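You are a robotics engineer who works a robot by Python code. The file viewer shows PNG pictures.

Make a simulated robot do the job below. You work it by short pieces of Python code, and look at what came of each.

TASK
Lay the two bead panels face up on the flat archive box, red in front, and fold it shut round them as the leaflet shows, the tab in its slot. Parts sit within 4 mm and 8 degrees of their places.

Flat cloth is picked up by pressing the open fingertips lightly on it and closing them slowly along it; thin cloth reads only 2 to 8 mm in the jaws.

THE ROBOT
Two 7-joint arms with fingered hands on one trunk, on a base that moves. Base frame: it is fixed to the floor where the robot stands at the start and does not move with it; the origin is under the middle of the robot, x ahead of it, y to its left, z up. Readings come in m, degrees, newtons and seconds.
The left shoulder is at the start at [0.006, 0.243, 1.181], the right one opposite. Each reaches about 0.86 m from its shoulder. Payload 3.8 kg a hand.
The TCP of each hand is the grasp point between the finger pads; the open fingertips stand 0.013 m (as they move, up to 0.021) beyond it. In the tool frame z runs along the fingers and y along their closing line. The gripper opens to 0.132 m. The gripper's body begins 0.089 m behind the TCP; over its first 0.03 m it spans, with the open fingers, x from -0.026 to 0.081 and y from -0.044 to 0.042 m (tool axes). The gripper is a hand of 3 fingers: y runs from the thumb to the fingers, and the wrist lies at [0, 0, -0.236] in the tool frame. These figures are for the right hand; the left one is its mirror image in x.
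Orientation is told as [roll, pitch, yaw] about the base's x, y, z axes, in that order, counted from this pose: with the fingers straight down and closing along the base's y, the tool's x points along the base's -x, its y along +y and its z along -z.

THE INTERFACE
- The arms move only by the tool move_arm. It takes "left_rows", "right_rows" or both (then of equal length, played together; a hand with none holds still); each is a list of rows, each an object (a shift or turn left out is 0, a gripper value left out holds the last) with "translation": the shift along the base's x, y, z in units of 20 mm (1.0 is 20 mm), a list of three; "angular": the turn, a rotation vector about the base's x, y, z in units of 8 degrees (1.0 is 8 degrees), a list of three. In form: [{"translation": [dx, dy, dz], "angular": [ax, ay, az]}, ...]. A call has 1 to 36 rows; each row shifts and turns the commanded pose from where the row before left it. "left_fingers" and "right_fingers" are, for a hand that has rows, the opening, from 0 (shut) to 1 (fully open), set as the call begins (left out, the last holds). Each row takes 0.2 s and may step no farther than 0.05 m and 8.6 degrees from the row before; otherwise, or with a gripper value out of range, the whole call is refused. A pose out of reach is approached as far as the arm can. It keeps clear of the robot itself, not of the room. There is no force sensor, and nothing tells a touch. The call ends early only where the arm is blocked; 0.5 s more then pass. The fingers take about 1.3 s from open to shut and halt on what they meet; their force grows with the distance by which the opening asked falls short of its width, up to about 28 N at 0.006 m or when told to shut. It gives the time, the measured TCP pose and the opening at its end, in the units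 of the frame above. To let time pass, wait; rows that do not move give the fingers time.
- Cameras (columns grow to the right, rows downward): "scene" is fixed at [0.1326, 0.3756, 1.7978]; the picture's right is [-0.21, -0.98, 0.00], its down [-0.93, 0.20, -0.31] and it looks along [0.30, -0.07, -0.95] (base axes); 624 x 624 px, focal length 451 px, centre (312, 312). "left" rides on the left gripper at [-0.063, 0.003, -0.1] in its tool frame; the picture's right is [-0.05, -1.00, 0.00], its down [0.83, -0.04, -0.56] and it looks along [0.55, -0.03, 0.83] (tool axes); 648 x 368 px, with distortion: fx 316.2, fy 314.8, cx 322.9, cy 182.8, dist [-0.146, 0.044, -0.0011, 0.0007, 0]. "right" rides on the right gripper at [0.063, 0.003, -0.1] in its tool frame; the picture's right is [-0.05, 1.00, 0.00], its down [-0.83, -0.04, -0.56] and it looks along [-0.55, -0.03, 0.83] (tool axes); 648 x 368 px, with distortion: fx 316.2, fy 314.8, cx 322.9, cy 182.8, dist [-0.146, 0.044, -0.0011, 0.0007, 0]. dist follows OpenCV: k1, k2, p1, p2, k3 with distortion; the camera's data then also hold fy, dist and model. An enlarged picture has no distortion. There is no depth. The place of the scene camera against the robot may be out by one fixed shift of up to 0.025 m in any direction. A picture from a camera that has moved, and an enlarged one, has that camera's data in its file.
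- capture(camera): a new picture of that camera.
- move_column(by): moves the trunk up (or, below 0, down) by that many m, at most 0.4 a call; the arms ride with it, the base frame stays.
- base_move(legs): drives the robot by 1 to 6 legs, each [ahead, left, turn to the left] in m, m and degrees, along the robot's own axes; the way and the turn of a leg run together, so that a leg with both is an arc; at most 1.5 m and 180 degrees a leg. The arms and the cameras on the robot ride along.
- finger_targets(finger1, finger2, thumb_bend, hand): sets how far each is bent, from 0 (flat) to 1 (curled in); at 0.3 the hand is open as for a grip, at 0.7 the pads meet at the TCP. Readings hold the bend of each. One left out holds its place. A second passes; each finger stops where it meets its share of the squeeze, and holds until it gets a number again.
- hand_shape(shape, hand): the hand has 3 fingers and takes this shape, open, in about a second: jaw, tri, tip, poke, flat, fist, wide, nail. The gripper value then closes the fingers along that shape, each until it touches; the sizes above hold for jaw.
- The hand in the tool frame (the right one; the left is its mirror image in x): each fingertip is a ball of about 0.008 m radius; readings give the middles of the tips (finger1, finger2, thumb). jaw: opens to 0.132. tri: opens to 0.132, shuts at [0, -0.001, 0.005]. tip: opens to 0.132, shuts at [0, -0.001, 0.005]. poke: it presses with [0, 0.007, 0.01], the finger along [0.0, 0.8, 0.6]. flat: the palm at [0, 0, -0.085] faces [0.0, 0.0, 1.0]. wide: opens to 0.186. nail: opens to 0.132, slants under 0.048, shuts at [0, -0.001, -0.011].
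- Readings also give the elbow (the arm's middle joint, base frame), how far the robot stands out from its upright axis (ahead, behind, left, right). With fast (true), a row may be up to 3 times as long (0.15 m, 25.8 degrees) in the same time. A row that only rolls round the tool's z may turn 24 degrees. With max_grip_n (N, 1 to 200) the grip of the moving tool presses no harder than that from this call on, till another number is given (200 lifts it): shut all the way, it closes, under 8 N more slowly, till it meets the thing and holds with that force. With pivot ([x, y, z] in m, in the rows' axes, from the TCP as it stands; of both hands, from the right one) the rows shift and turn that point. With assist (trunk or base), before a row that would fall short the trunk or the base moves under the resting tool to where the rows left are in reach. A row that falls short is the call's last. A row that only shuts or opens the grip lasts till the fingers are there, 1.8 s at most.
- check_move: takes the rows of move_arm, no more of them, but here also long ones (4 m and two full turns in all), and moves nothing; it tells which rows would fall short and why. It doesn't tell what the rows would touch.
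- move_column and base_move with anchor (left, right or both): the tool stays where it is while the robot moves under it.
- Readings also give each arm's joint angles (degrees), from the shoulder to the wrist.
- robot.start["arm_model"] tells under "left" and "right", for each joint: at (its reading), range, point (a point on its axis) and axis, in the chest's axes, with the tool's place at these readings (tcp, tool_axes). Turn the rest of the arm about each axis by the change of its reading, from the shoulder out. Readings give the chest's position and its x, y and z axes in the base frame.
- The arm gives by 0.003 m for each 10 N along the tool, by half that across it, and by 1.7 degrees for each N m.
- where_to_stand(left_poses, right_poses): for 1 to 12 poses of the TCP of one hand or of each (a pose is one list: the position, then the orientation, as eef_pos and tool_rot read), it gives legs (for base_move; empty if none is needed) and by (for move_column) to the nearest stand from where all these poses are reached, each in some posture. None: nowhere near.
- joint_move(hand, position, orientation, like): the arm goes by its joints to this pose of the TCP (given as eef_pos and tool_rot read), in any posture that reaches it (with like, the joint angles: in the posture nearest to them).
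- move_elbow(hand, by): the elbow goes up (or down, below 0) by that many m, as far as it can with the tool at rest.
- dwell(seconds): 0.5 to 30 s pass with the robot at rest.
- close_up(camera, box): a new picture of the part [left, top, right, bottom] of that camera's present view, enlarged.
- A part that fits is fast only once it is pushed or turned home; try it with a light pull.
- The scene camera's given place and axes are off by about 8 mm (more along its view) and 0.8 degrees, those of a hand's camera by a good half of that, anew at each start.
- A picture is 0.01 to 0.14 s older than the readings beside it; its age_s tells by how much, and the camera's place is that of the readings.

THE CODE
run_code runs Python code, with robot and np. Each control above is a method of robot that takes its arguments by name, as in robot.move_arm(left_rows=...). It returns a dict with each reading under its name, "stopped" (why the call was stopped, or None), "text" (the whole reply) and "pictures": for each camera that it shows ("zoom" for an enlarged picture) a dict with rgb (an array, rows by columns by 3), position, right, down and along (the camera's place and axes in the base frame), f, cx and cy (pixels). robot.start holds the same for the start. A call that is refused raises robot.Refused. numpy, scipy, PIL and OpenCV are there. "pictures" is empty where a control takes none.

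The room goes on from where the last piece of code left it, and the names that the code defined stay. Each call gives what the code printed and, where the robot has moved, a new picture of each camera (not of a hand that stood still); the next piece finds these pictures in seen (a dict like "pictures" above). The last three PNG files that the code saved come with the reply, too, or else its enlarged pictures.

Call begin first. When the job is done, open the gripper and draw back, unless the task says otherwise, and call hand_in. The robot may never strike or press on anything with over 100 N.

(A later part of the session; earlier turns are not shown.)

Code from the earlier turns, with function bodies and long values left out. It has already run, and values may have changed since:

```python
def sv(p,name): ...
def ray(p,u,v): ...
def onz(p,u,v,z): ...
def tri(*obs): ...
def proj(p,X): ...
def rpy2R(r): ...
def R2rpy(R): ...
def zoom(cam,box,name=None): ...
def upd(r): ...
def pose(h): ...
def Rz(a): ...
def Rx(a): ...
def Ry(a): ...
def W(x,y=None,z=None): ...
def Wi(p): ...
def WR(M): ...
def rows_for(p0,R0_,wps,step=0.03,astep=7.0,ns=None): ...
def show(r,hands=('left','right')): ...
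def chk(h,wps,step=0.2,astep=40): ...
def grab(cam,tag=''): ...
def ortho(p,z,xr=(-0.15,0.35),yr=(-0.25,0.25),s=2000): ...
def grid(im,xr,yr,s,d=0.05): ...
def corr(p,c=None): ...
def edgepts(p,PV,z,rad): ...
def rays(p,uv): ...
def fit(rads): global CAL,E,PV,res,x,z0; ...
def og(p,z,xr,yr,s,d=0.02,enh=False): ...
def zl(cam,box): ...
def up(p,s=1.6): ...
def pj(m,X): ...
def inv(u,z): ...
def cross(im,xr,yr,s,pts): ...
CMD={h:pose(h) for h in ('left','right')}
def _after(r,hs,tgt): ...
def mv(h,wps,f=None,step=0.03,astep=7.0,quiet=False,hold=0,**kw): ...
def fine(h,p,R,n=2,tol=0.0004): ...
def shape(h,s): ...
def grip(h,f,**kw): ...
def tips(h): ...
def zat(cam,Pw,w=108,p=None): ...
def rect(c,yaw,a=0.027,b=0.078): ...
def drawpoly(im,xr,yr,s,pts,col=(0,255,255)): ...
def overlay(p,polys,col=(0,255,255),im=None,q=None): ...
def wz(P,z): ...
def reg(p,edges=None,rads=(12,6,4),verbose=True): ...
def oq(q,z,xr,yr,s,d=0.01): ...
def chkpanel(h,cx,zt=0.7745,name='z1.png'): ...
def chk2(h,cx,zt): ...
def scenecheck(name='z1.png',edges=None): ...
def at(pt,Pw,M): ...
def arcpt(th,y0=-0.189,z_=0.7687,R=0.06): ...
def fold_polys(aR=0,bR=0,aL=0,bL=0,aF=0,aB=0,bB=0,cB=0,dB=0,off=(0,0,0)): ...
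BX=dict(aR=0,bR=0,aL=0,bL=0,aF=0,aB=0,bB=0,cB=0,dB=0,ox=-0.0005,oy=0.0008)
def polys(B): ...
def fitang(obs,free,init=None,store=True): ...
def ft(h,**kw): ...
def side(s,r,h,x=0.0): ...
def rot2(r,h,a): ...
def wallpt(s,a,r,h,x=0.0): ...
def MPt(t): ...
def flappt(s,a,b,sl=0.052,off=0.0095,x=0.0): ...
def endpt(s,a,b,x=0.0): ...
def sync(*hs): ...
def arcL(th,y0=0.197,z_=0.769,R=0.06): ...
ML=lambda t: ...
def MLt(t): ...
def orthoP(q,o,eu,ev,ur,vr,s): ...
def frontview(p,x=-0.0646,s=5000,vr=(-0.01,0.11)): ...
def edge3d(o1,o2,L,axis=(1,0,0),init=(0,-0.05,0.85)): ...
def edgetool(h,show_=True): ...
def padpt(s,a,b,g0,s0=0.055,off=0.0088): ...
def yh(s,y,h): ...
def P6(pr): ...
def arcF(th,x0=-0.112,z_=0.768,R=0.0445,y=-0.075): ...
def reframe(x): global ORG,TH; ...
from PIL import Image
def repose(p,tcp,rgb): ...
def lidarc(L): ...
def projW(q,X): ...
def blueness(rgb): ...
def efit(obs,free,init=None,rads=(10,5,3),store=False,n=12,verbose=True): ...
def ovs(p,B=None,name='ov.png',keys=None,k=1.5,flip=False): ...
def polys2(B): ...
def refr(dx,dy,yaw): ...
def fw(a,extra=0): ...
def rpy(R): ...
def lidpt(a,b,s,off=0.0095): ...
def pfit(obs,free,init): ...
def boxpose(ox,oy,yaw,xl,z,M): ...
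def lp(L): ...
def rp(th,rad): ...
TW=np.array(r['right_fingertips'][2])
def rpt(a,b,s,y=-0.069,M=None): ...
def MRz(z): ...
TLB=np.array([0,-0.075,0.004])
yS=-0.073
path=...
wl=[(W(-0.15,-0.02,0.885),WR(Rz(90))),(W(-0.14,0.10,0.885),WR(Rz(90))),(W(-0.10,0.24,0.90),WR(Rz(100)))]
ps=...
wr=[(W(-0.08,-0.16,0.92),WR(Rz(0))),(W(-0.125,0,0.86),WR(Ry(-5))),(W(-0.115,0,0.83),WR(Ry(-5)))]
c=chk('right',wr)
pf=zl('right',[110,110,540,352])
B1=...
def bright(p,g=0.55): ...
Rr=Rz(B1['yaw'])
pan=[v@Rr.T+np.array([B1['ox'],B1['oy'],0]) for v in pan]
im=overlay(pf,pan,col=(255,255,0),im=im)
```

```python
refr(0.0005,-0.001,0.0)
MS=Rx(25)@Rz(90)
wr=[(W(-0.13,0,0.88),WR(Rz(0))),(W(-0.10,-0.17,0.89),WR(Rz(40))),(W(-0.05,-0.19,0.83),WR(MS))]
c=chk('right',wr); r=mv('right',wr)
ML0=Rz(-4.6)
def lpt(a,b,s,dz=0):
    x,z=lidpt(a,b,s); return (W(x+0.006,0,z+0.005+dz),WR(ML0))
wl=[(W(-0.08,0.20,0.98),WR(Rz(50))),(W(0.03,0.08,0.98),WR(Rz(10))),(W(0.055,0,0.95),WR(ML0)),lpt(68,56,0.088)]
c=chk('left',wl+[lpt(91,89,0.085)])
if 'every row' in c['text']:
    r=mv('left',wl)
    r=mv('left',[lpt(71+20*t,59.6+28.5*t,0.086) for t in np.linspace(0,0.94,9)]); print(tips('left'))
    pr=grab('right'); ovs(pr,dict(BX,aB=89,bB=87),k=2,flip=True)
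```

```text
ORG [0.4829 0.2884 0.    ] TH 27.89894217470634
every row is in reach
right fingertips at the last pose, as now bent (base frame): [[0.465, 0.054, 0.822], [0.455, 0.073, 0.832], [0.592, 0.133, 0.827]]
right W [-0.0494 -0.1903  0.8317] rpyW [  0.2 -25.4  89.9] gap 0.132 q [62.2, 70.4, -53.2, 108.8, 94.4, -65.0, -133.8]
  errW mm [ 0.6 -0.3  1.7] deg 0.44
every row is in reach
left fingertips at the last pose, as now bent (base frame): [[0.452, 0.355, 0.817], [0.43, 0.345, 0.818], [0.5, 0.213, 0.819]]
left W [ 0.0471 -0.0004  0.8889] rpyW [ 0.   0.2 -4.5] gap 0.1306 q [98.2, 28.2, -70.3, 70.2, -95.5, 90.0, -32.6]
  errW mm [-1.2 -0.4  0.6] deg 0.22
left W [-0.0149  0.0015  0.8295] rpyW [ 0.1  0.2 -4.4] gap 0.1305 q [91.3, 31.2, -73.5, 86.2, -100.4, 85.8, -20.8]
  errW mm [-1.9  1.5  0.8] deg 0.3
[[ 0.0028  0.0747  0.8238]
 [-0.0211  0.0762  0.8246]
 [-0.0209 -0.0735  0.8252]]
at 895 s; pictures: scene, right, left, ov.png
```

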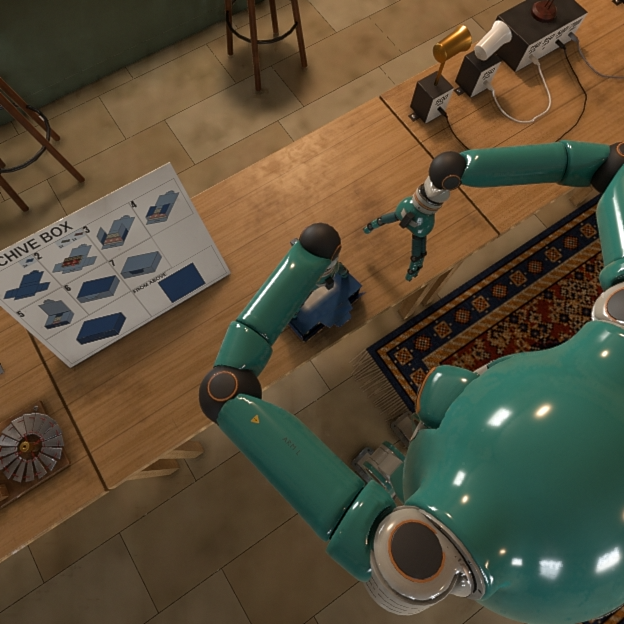

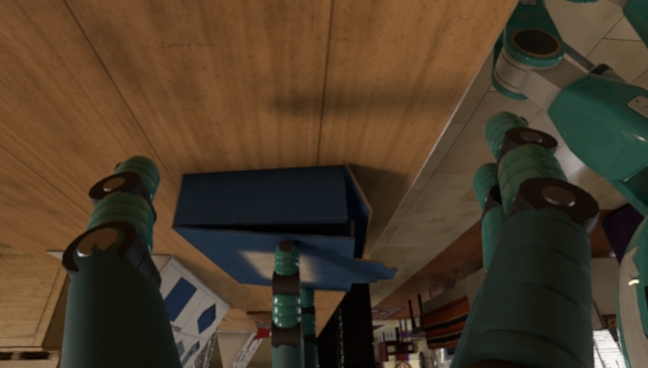

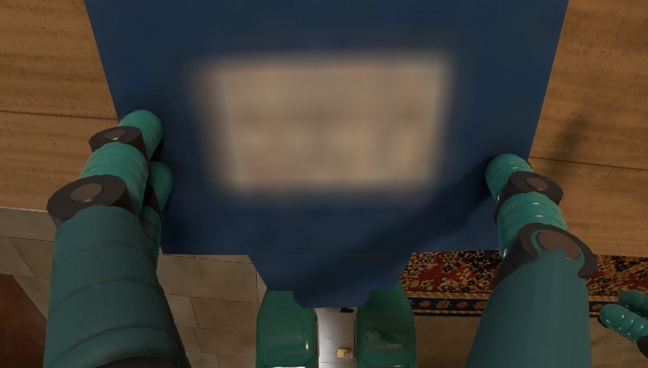

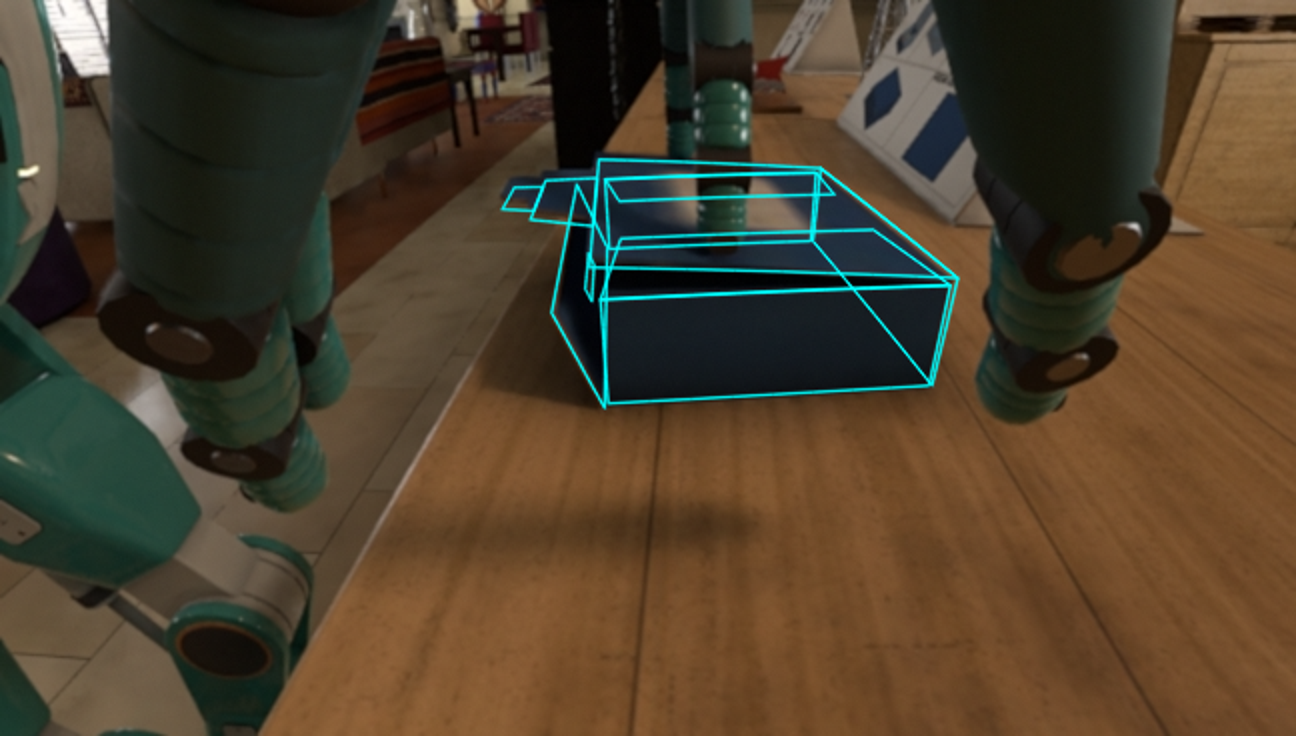

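```python
for z in (0.824,0.821,0.819):
    r=mv('left',[(W(-0.0135,0,z),WR(ML0))]); print(tips('left')[:,2])
pr=zl('right',[150,120,430,300]); ovs(pr,dict(BX,aB=91,bB=89.5),k=2,flip=True)
Image.fromarray(bright(pr)['rgb'][::-1,::-1].copy()).resize((1296,int(1296*pr['rgb'].shape[0]/pr['rgb'].shape[1]))).save('r0.png')
```

```text
left W [-0.0154  0.0006  0.8257] rpyW [ 0.1  0.2 -4.6] gap 0.1306 q [91.0, 31.0, -73.8, 85.9, -100.7, 85.4, -21.0]
  errW mm [-1.9  0.6  1.7] deg 0.22
[0.82   0.8208 0.8214]
left W [-0.0155  0.001   0.8221] rpyW [ 0.1  0.2 -4.5] gap 0.1315 q [90.8, 30.9, -74.0, 85.7, -100.9, 85.2, -21.0]
  errW mm [-2.   1.   1.1] deg 0.25
[0.8164 0.8172 0.8182]
left W [-0.0157  0.      0.8206] rpyW [ 0.1  0.2 -4.5] gap 0.1305 q [90.6, 30.7, -74.1, 85.5, -101.1, 85.0, -21.1]
  errW mm [-2.2  0.   1.6] deg 0.25
[0.8154 0.8157 0.8167]
at 896 s; pictures: scene, left, ov.png, r0.png
```

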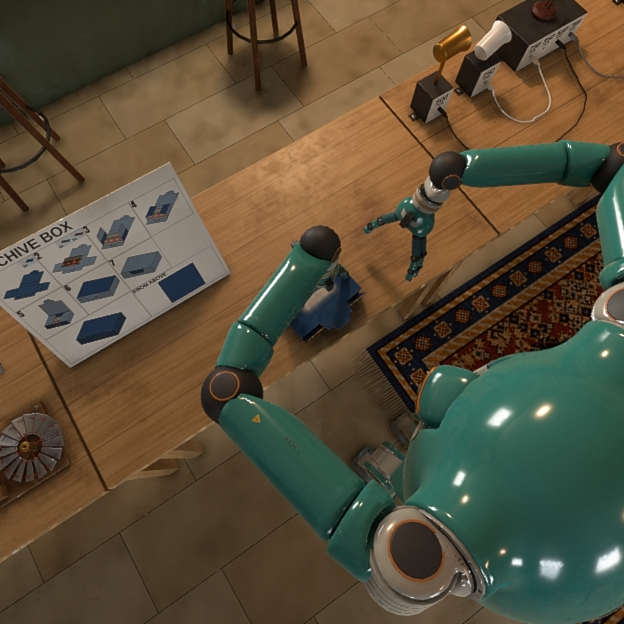

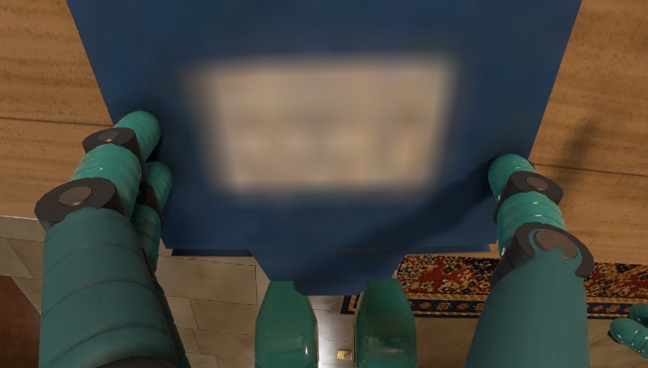

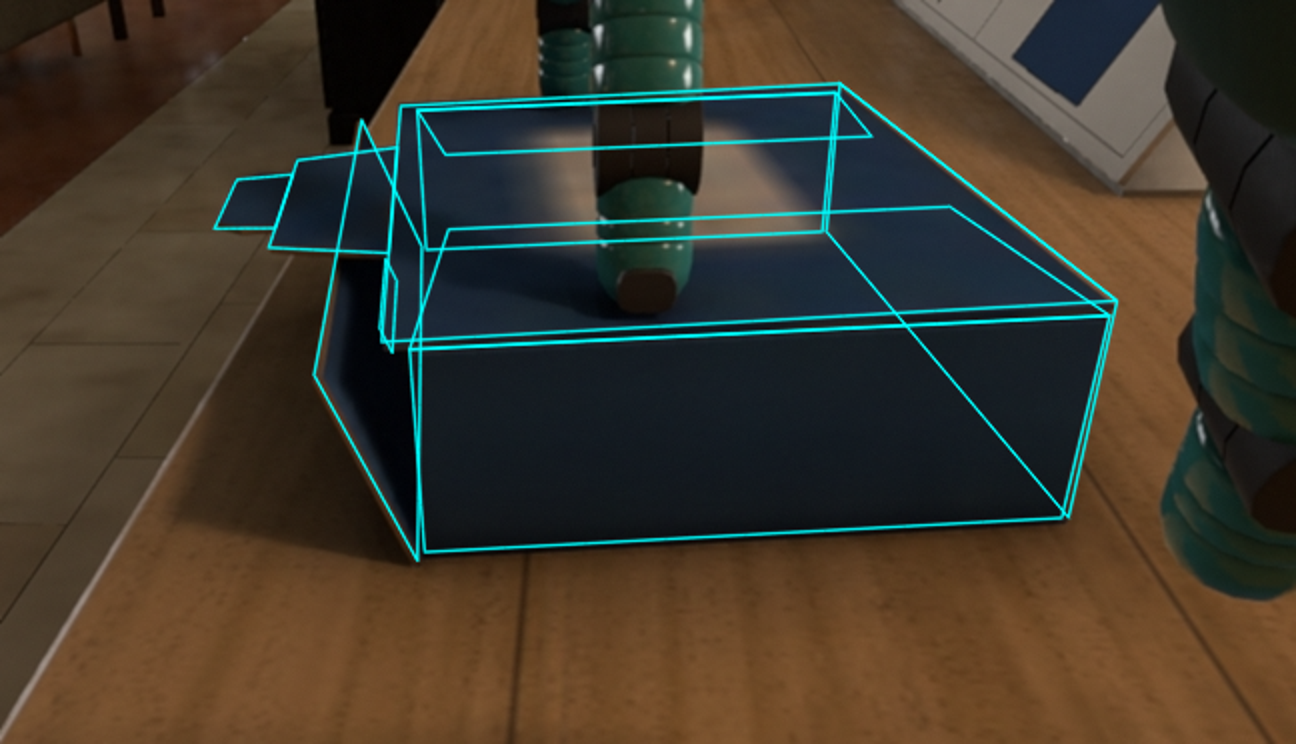

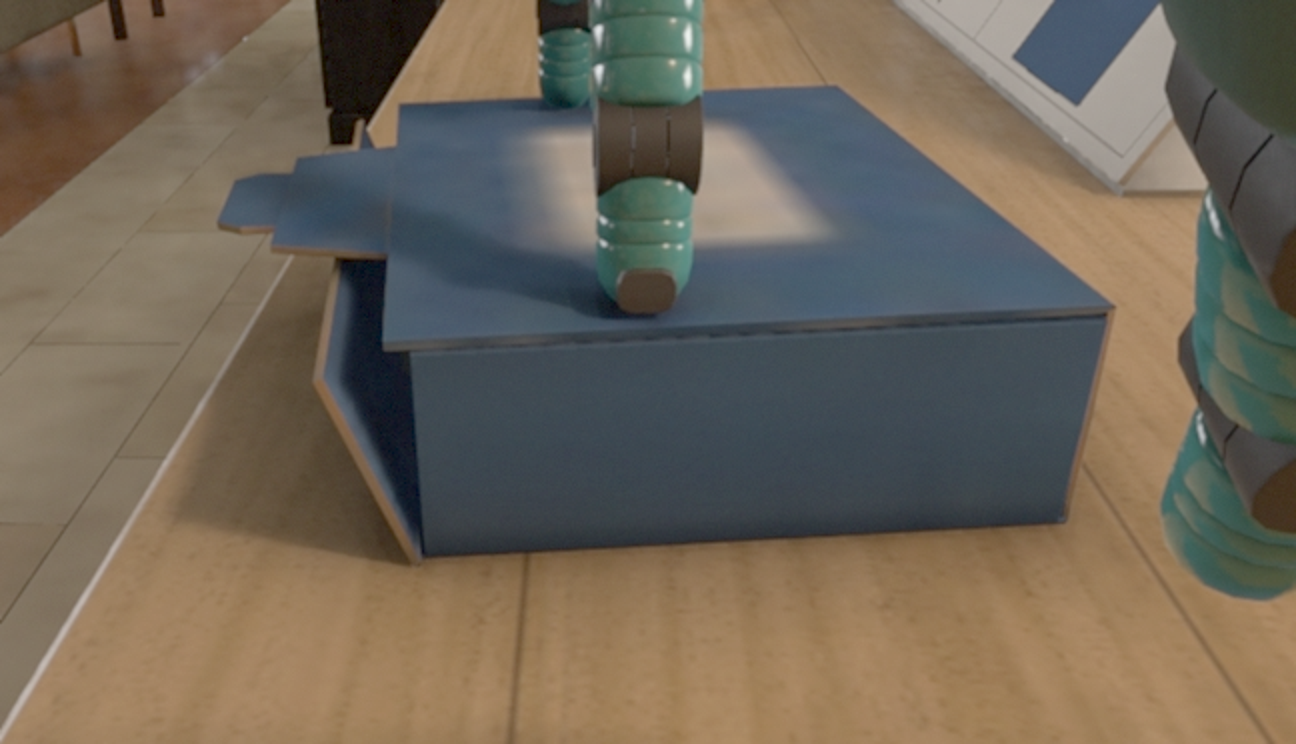

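```python
r=mv('left',[(W(-0.0135,0,0.8165),WR(ML0))]); print(tips('left')[:,2])
BX.update(aB=91,bB=89.7,aF=70)
r=mv('right',[(W(-0.10,-0.18,0.88),WR(Rz(45))),(W(-0.14,-0.10,0.88),WR(Ry(-20)))],quiet=True)
grip('right',0.0); r=robot.dwell(seconds=0.6); upd(r); print(r['right_fingertips'])
F2=np.array(r['right_fingertips'][1])
CX,CH=-0.0697,0.046
def tabball(c,t,s=0.010,off=0.0088):
    c_,f_=np.radians(c),np.radians(c+t)
    x=CX-0.0263*np.cos(c_)-s*np.cos(f_)-off*np.sin(f_); h=CH-0.0263*np.sin(c_)-s*np.sin(f_)+off*np.cos(f_)
    return x,0.7615+h
def tb(c,t,tilt,dx=0,dz=0,y=-0.004):
    x,z=tabball(c,t); return at(F2,(x+dx,y,z+dz),Ry(-tilt))
seq=[(0,0,20),(8,5,20),(16,9,22),(16,22,25),(16,36,28),(16,50,32),(16,64,36),(16,76,39),(16,88,42),(10,99,42),(4,108,42)]
for s_ in seq: print(s_,np.round(tabball(*s_[:2]),4))
sync('right')
c=chk('right',[tb(0,0,20,dz=0.03),tb(0,0,20,dz=0.005)]+[tb(*s_) for s_ in seq])
if 'every row' in c['text']:
    r=mv('right',[tb(0,0,20,dz=0.03),tb(0,0,20,dz=0.005)]); print(tips('right'))
    pl=zl('left',[200,200,460,348]); ovs(pl,k=1.5,keys=['lid','tuck','tab','F'])
```

```text
left W [-0.0157 -0.0005  0.8203] rpyW [ 0.1  0.1 -4.5] gap 0.132 q [90.5, 30.7, -74.1, 85.5, -101.2, 84.9, -21.1]
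  errW mm [-2.2 -0.5  3.8] deg 0.17
[0.8156 0.8153 0.8167]
right gap 0.0 bend [0.73, 0.73, 0.72] tips [[0.0123, 0.0023, 0.0049], [-0.0128, 0.0022, 0.0036], [-0.0005, -0.0047, 0.0017]]
[[0.0118, 0.0005, 0.0037], [-0.0117, -0.0003, 0.0037], [-0.0003, -0.0017, 0.0012]]
(0, 0, 20) [-0.106   0.8163]
(8, 5, 20) [-0.1075  0.8102]
(16, 9, 22) [-0.1078  0.804 ]
(16, 22, 25) [-0.1083  0.801 ]
(16, 36, 28) [-0.1081  0.7978]
(16, 50, 32) [-0.1071  0.7947]
(16, 64, 36) [-0.1054  0.7919]
(16, 76, 39) [-0.1034  0.7899]
(16, 88, 42) [-0.1011  0.7884]
(10, 99, 42) [-0.1007  0.7906]
(4, 108, 42) [-0.1003  0.7931]
every row is in reach
right fingertips at the last pose, as now bent (base frame): [[0.381, 0.23, 0.777], [0.396, 0.239, 0.793], [0.388, 0.232, 0.787]]
right W [-0.1169 -0.0034  0.8186] rpyW [  0.1 -20.1   0. ] gap 0.0 q [82.0, 30.5, -76.3, 121.1, 49.0, -97.8, 14.6]
  errW mm [ 1.3  0.3 -2.2] deg 0.14
[[-0.1267 -0.0029  0.8111]
 [-0.1047 -0.0037  0.8191]
 [-0.1162 -0.0051  0.8176]]
at 908 s; pictures: scene, right, ov.png
```

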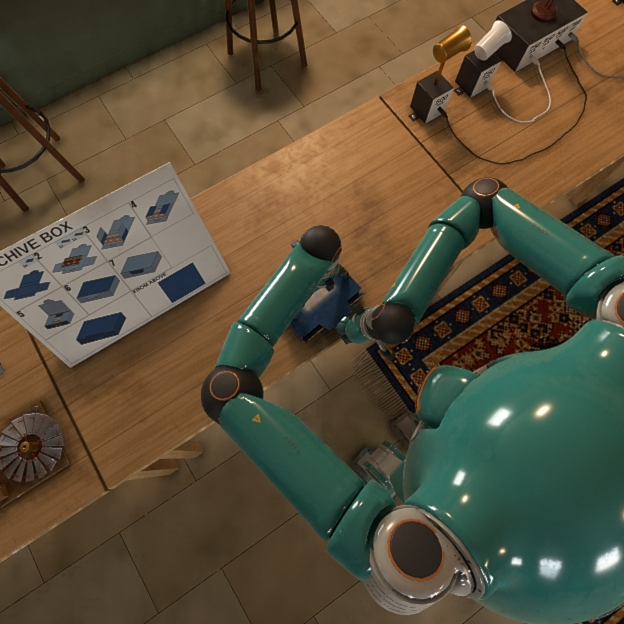

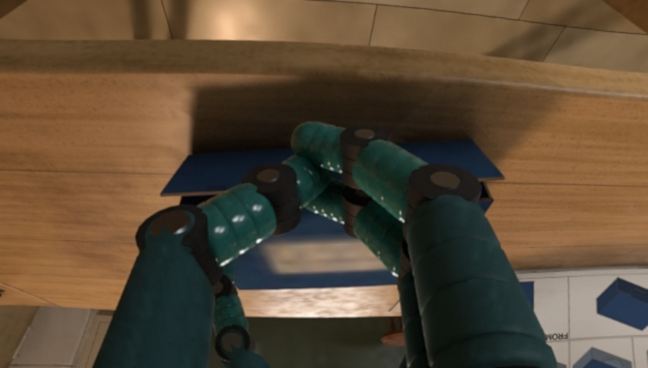

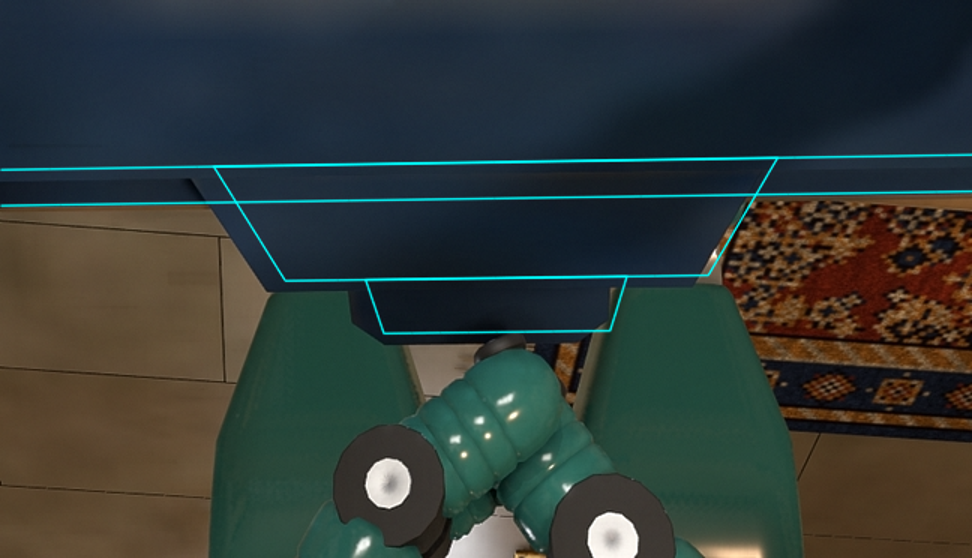

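```python
def goball(h,pt,Pw,M,n=2,tol=0.0004,quiet=True):
    # closed-loop: bring tool point pt to Pw by measured pose
    Pw=np.array(Pw,float)
    for i in range(n):
        p,R=pose(h); e=Pw-Wi(p+R@pt)
        if np.linalg.norm(e)<tol: break
        cp,cR=CMD[h]; mv(h,[(cp+(W(*e)-W(0,0,0))*0.8,cR)],quiet=True)
    p,R=pose(h); return Wi(p+R@pt)
r=mv('right',[tb(*s_,dx=-0.001,dz=0.0015) for s_ in seq[:6]]); print(tips('right')[1], tabball(16,50))
pl=zl('left',[200,200,460,348]); ovs(bright(pl),dict(BX,cB=16,dB=50,ox=-0.002,oy=0.002),k=1.5,keys=['lid','tuck','tab','F'])
```

```text
right W [-0.1209 -0.0033  0.794 ] rpyW [  0.1 -31.9   0. ] gap 0.0 q [79.7, 27.4, -85.8, 123.3, 31.3, -100.6, 21.3]
  errW mm [-0.9  0.4  0.9] deg 0.14
[-0.1094 -0.004   0.7979] (np.float64(-0.10708774906119067), np.float64(0.7946945654246539))
at 910 s; pictures: scene, right, ov.png
```

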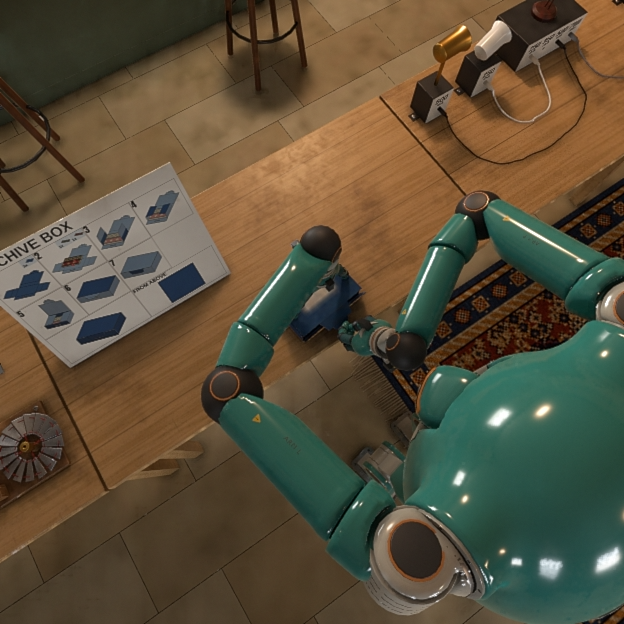

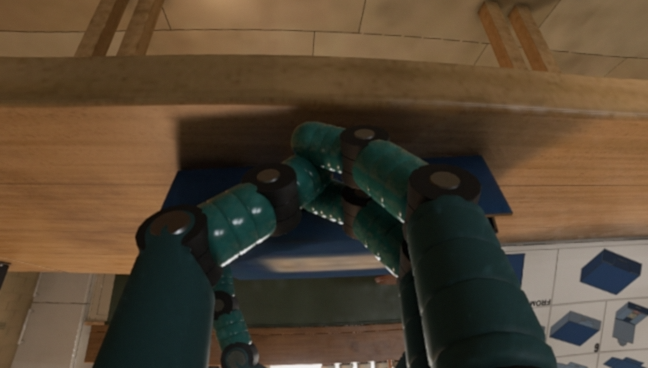

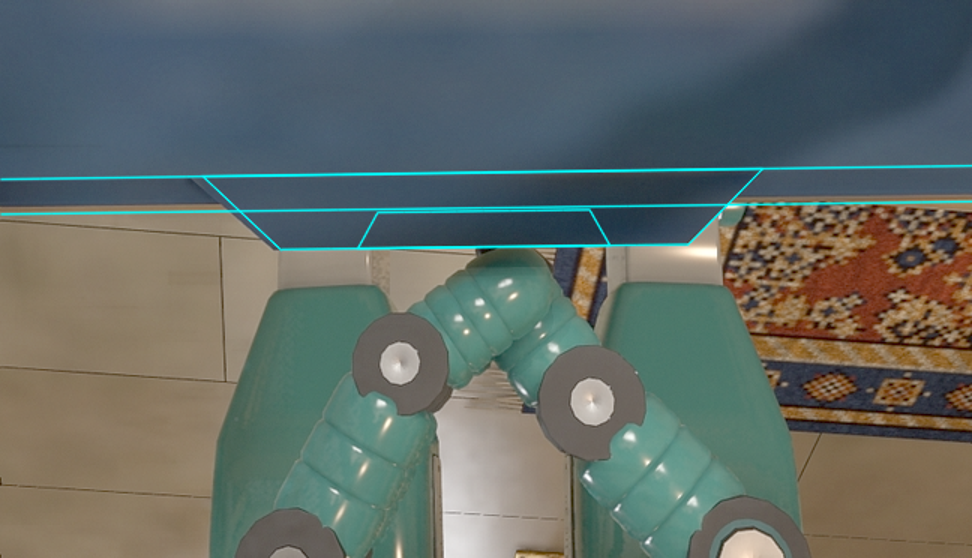

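```python
r=mv('right',[tb(*s_,dx=0.0012,dz=-0.0012) for s_ in seq[5:9]]); print(tips('right')[1], tabball(16,88))
pl0=zl('left',[200,200,460,348]); ovs(bright(pl0),dict(BX,cB=16,dB=88,ox=-0.002,oy=0.002),'ov.png',k=1.5,keys=['lid','tuck','F'])
r=mv('right',[tb(*s_,dx=0.0012,dz=-0.0012) for s_ in seq[9:]]); print(tips('right')[1], tabball(4,108))
pl=zl('left',[200,200,460,348]); ovs(bright(pl),dict(BX,cB=4,dB=108,ox=-0.002,oy=0.002),'ov2.png',k=1.5,keys=['lid','tuck','F'])
```

```text
right W [-0.1096 -0.0035  0.7818] rpyW [  0.  -42.1   0. ] gap 0.0 q [79.7, 25.0, -93.7, 122.2, 18.8, -103.1, 26.1]
  errW mm [ 1.5  0.2 -0.3] deg 0.1
[-0.099  -0.0042  0.7877] (np.float64(-0.10110056603840988), np.float64(0.7884188675979759))
right W [-0.1107 -0.004   0.7852] rpyW [  0.1 -42.1   0. ] gap 0.0 q [80.0, 25.4, -93.2, 122.6, 19.3, -103.3, 25.9]
  errW mm [-0.3 -0.3 -1.6] deg 0.14
[-0.1001 -0.0047  0.7911] (np.float64(-0.10034908650786199), np.float64(0.7930970281728016))
at 913 s; pictures: scene, right, ov.png, ov2.png
```

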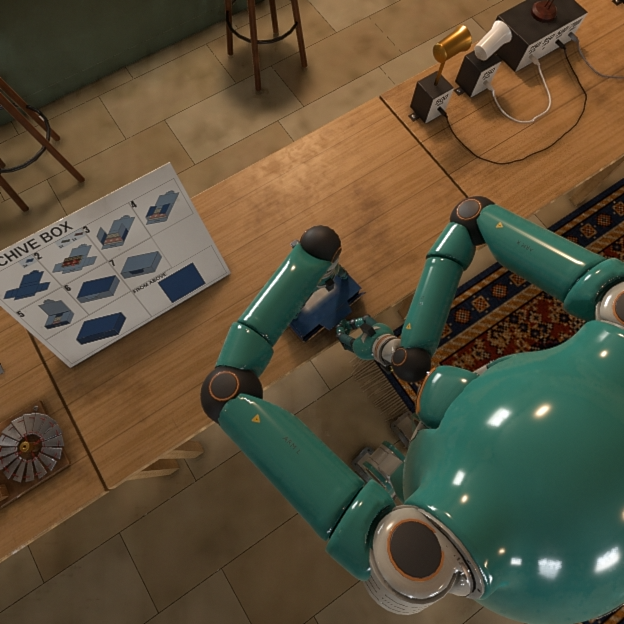

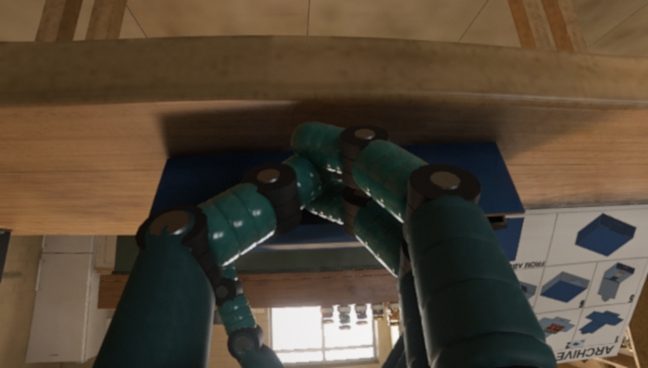

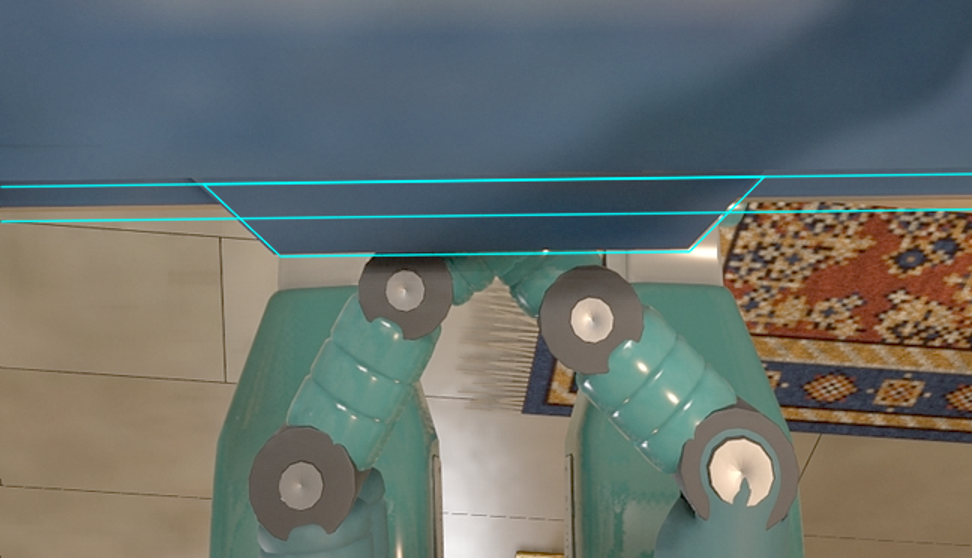

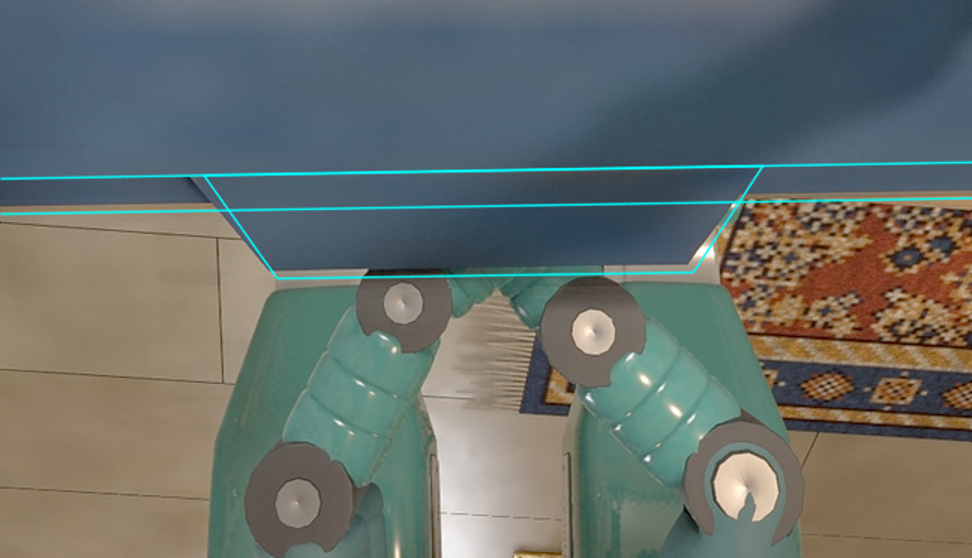

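```python
print(goball('right',F2,(-0.1002,-0.004,0.7932),None))
r=robot.dwell(seconds=12); upd(r); print(tips('right')[1])
pl=zl('left',[200,200,460,348]); ovs(bright(pl),dict(BX,cB=4,dB=108,ox=-0.002,oy=0.002),'ov2.png',k=1.5,keys=['lid','tuck','F'])
r=mv('right',[at(F2,(-0.106,-0.004,0.793),Ry(-42)),at(F2,(-0.125,-0.004,0.795),Ry(-42)),at(F2,(-0.135,-0.06,0.83),Ry(-25)),(W(-0.12,-0.15,0.85),WR(Rz(45)))],quiet=True)
grip('right',1.0)
MS2=Rx(38)@Rz(90)
SIDE=(W(-0.085,-0.125,0.825),WR(MS2))
c=chk('right',[(W(-0.085,-0.19,0.84),WR(MS)),SIDE])
for nm,t in (('thumb',(0,-0.075,0.004)),('cam',(0.081,0,-0.1)),('f',(0.012,0.074,0.005))): print(nm,Wi(SIDE[0]+SIDE[1]@np.array(t)).round(3))
r=mv('right',[(W(-0.085,-0.19,0.84),WR(MS)),SIDE])
def show_side(B,keys=('lid','tuck','tab','F','slot'),w=150,P0=(-0.085,0,0.80)):
    p=zat('right',P0,w); ovs(bright(p),B,'ov.png',k=1.5,flip=True,keys=keys)
    Image.fromarray(bright(p)['rgb'][::-1,::-1].copy()).resize((int(p['rgb'].shape[1]*1.5),int(p['rgb'].shape[0]*1.5))).save('r0.png'); return p
pr=show_side(dict(BX,cB=2,dB=86))
```

```text
[-0.0997 -0.0033  0.7933]
[-0.1006 -0.0038  0.7941]
!! None ["right hand out of reach, approached as far as the arm can: row 2 (row 2: the arm would meet the robot's body; short by 0.004 m and 0.0 degrees)"]
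right gap 0.132 bend [0.3, 0.3, 0.29] tips [[0.0115, 0.0738, 0.0044], [-0.0125, 0.0734, 0.0052], [0.0, -0.0756, 0.0042]]
every row is in reach
right fingertips at the last pose, as now bent (base frame): [[0.404, 0.098, 0.814], [0.395, 0.115, 0.829], [0.532, 0.176, 0.822]]
thumb [-0.01  -0.123  0.822]
cam [-0.085 -0.25   0.854]
f [-0.159 -0.131  0.814]
right W [-0.0844 -0.1258  0.8258] rpyW [  0.  -37.9  89.8] gap 0.1318 q [100.9, 72.0, -112.3, 114.7, 125.8, -23.0, -150.9]
  errW mm [ 0.6 -0.8  0.8] deg 0.22
at 933 s; pictures: scene, right, ov2.png, ov.png, r0.png
```

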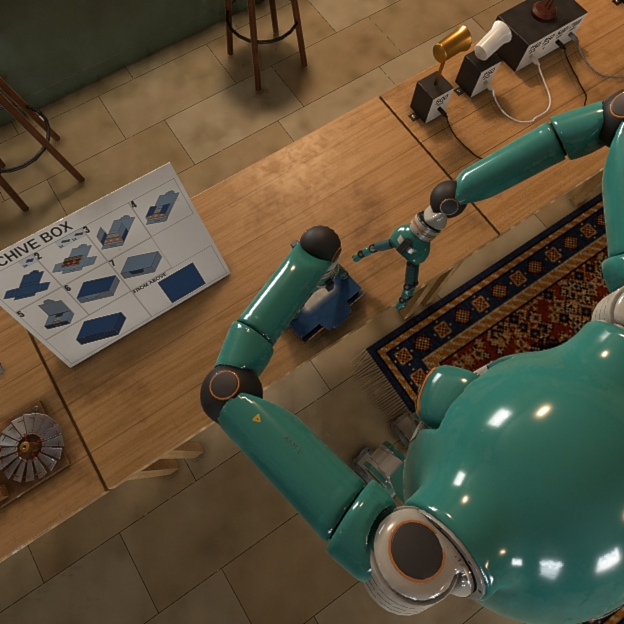

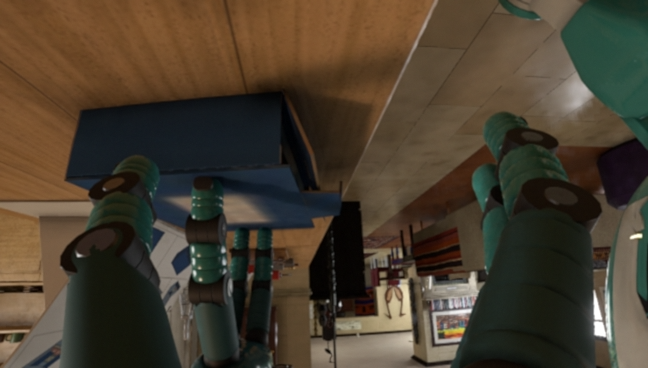

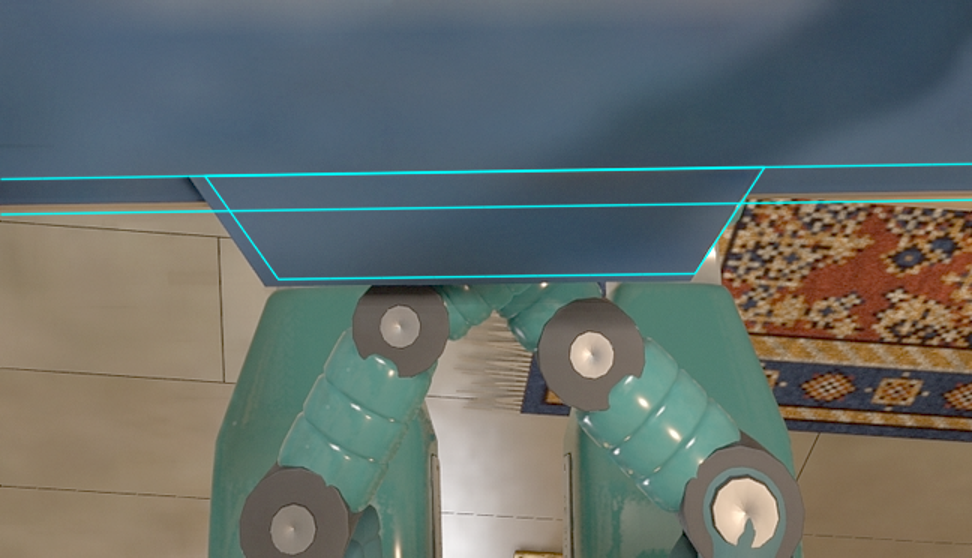

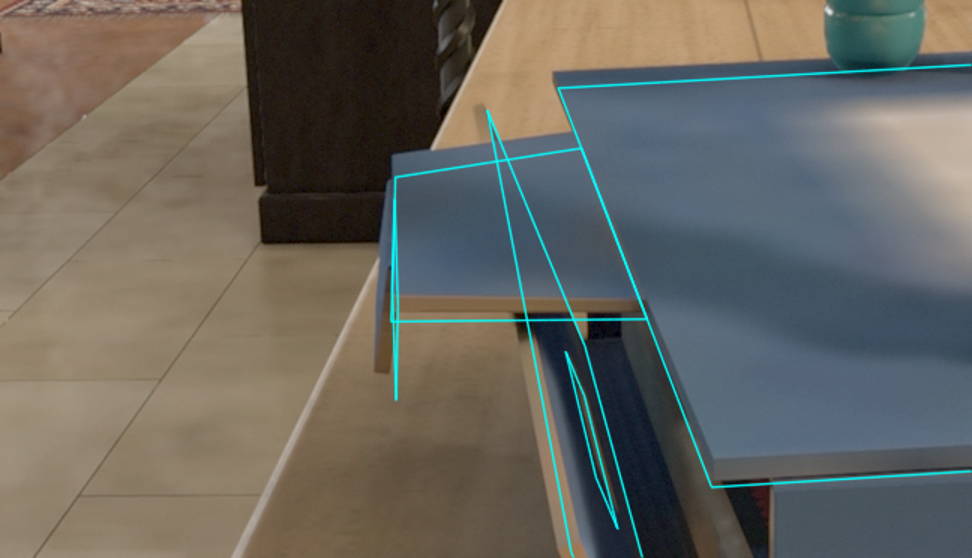

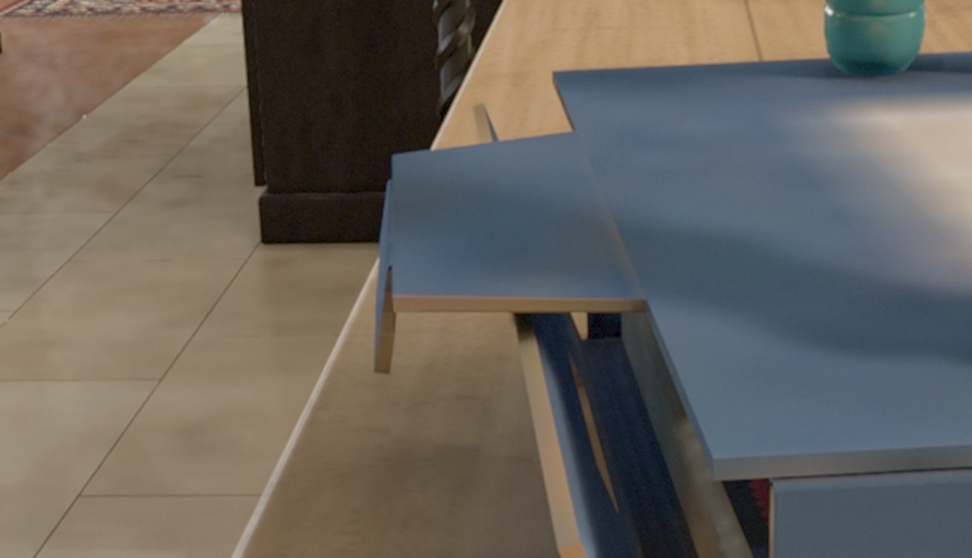

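```python
def ray2y(p,u,v,y):
    q=corr(p); d=np.array(q['along'])+np.array(q['right'])*(u-q['cx'])/q['f']+np.array(q['down'])*(v-q['cy'])/q.get('fy',q['f'])
    o=Wi(np.array(q['position'])); d=Wi(np.array(q['position'])+d)-o
    X=o+d*(y-o[1])/d[1]; return np.array([X[0]*1000,(X[2]-0.7615)*1000]).round(1)
def pk(p,u,v,y,k=1.5):
    H,Wd=p['rgb'].shape[:2]; return ray2y(p,Wd-1-((u+.5)/k-.5),H-1-((v+.5)/k-.5),y)
def save_flip(p,name,k=2,g=0.55):
    Image.fromarray(bright(p,g)['rgb'][::-1,::-1].copy()).resize((int(p['rgb'].shape[1]*k),int(p['rgb'].shape[0]*k)),Image.BICUBIC).save(name)
print('lid corner mid',pk(pr,714,468,-0.088),'tuck root',pk(pr,643,305,-0.0415),'tuck end',pk(pr,394,303,-0.034))
print('tab root outer',pk(pr,386,266,-0.021),'tab tip outer',pk(pr,374,371,-0.018),'tab tip inner',pk(pr,390,372,-0.018))
pz=zat('right',(-0.09,-0.02,0.80),60); save_flip(pz,'r0.png')
```

```text
lid corner mid [-69.2  46.7] tuck root [-69.8  46.6] tuck end [-95.3  45.8]
tab root outer [-96.2  46.3] tab tip outer [-98.3  33.1] tab tip inner [-96.5  32.9]
at 933 s; pictures: r0.png
```

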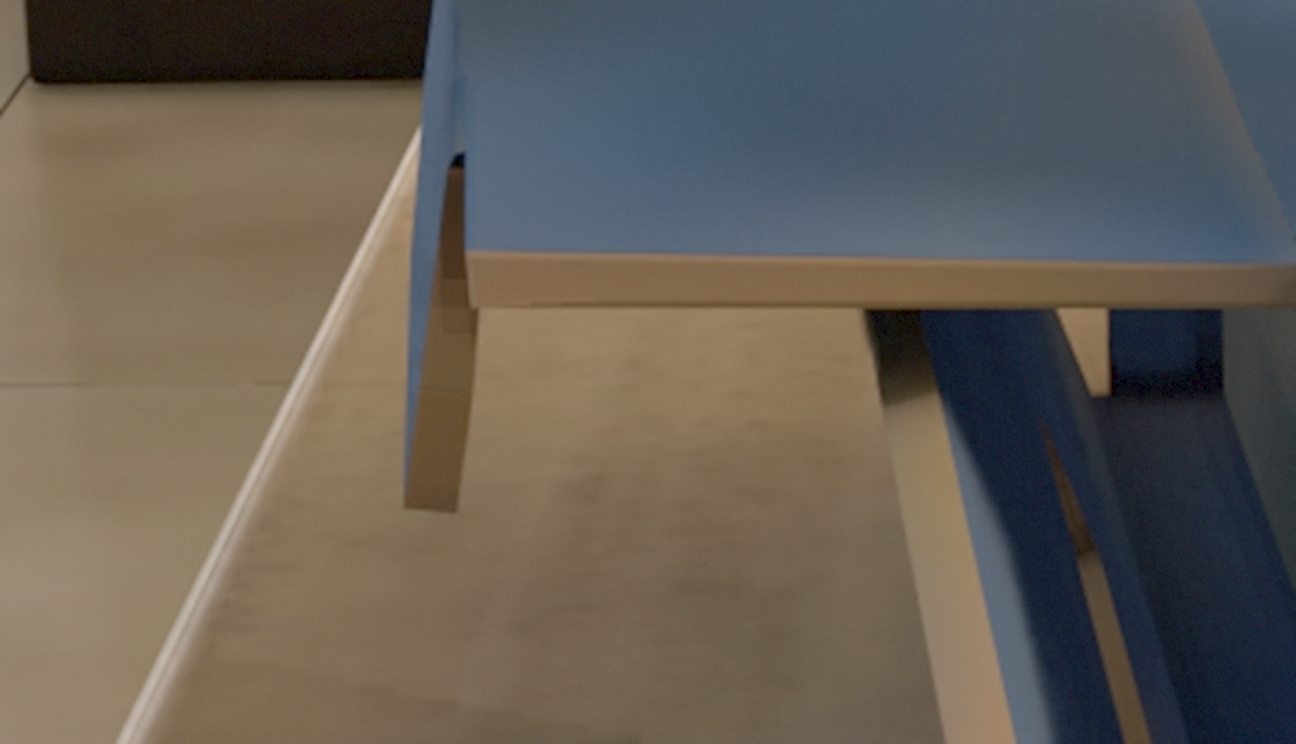

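```python
def to_front():
    mv('right',[(W(-0.10,-0.18,0.85),WR(Rx(10)@Rz(60))),(W(-0.135,-0.11,0.85),WR(Ry(-20)))],quiet=True)
    grip('right',0.0)
def to_side():
    mv('right',[(W(-0.135,-0.10,0.84),WR(Ry(-20))),(W(-0.11,-0.17,0.85),WR(Rz(45)))],quiet=True)
    grip('right',1.0)
    mv('right',[(W(-0.085,-0.19,0.84),WR(MS)),SIDE],quiet=True)
to_front(); r=robot.dwell(seconds=0.6); upd(r); print(r['right_fingertips']); F2=np.array(r['right_fingertips'][1])
T_=45
wps=[at(F2,(-0.122,-0.03,0.81),Ry(-30)),at(F2,(-0.114,-0.004,0.796),Ry(-40)),at(F2,(-0.108,-0.004,0.794),Ry(-T_)),at(F2,(-0.102,-0.004,0.794),Ry(-T_))]
c=chk('right',wps)
if 'every row' in c['text']:
    r=mv('right',wps); print(tips('right')[1])
    print(goball('right',F2,(-0.0998,-0.004,0.7948),None,n=1))
    print(goball('right',F2,(-0.0987,-0.004,0.7955),None,n=1))
    r=robot.dwell(seconds=1); upd(r); print(tips('right')[1])
    pl=zl('left',[200,200,460,348]); ovs(bright(pl),dict(BX,cB=0,dB=108,ox=-0.002,oy=0.002),'ov2.png',k=1.5,keys=['lid','tuck','F'])
```

```text
right gap 0.0002 bend [0.73, 0.73, 0.71] tips [[0.0119, 0.0006, 0.0038], [-0.0118, 0.0008, 0.0043], [0.0001, -0.0045, 0.0018]]
[[0.0121, 0.0001, 0.0036], [-0.012, -0.0006, 0.004], [0.0007, -0.0015, 0.0015]]
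every row is in reach
right fingertips at the last pose, as now bent (base frame): [[0.38, 0.229, 0.777], [0.394, 0.237, 0.795], [0.386, 0.231, 0.788]]
right W [-0.1127 -0.0027  0.7896] rpyW [ -0.3 -44.8   0.3] gap 0.0002 q [106.2, 16.3, -115.5, 122.7, 34.3, -92.6, 55.1]
  errW mm [0.6 0.7 1.3] deg 0.31
[-0.1014 -0.0033  0.7952]
[-0.1009 -0.0043  0.7948]
[-0.099  -0.0039  0.7952]
[-0.0988 -0.0038  0.7953]
at 947 s; pictures: scene, right, ov2.png
```

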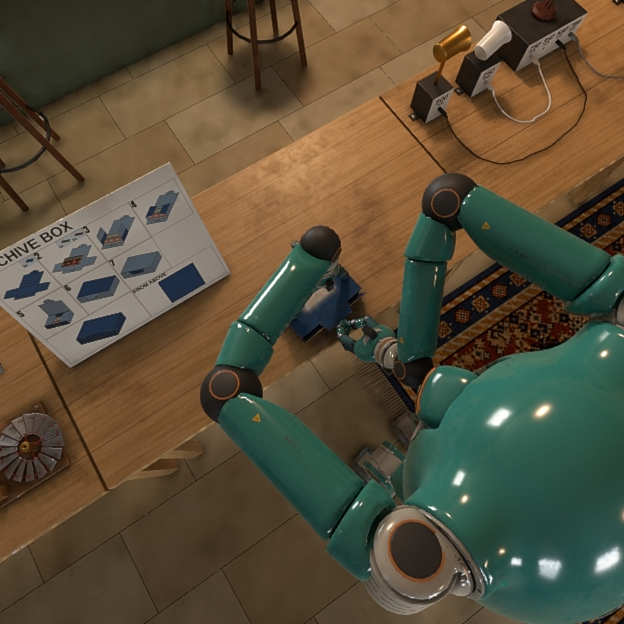

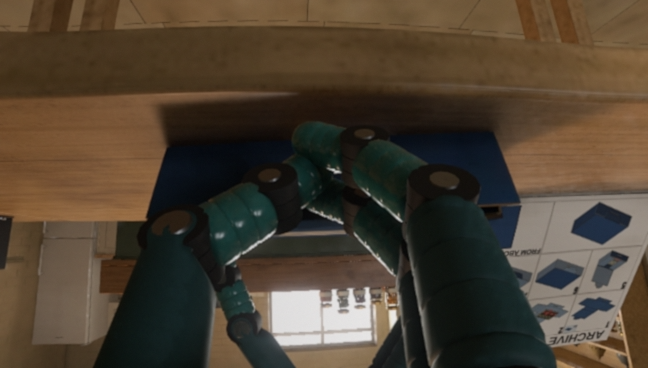

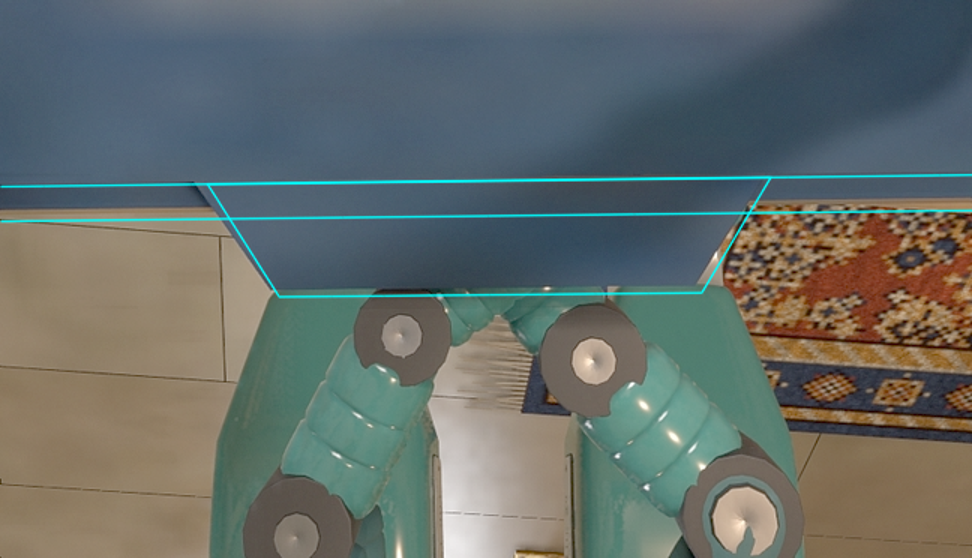

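```python
r=robot.dwell(seconds=12); upd(r); print(tips('right')[1])
r=mv('right',[at(F2,(-0.106,-0.004,0.795),Ry(-44)),at(F2,(-0.115,-0.004,0.797),Ry(-38)),at(F2,(-0.125,-0.03,0.815),Ry(-28))],quiet=True)
to_side()
pr=show_side(dict(BX,cB=1,dB=90))
pz=zat('right',(-0.09,-0.02,0.80),60); save_flip(pz,'r0.png')
```

```text
[-0.0989 -0.0038  0.7953]
right gap 0.1313 bend [0.3, 0.3, 0.3] tips [[0.012, 0.0739, 0.0043], [-0.012, 0.0737, 0.0056], [-0.0001, -0.0747, 0.0041]]
at 970 s; pictures: scene, right, ov.png, r0.png
```

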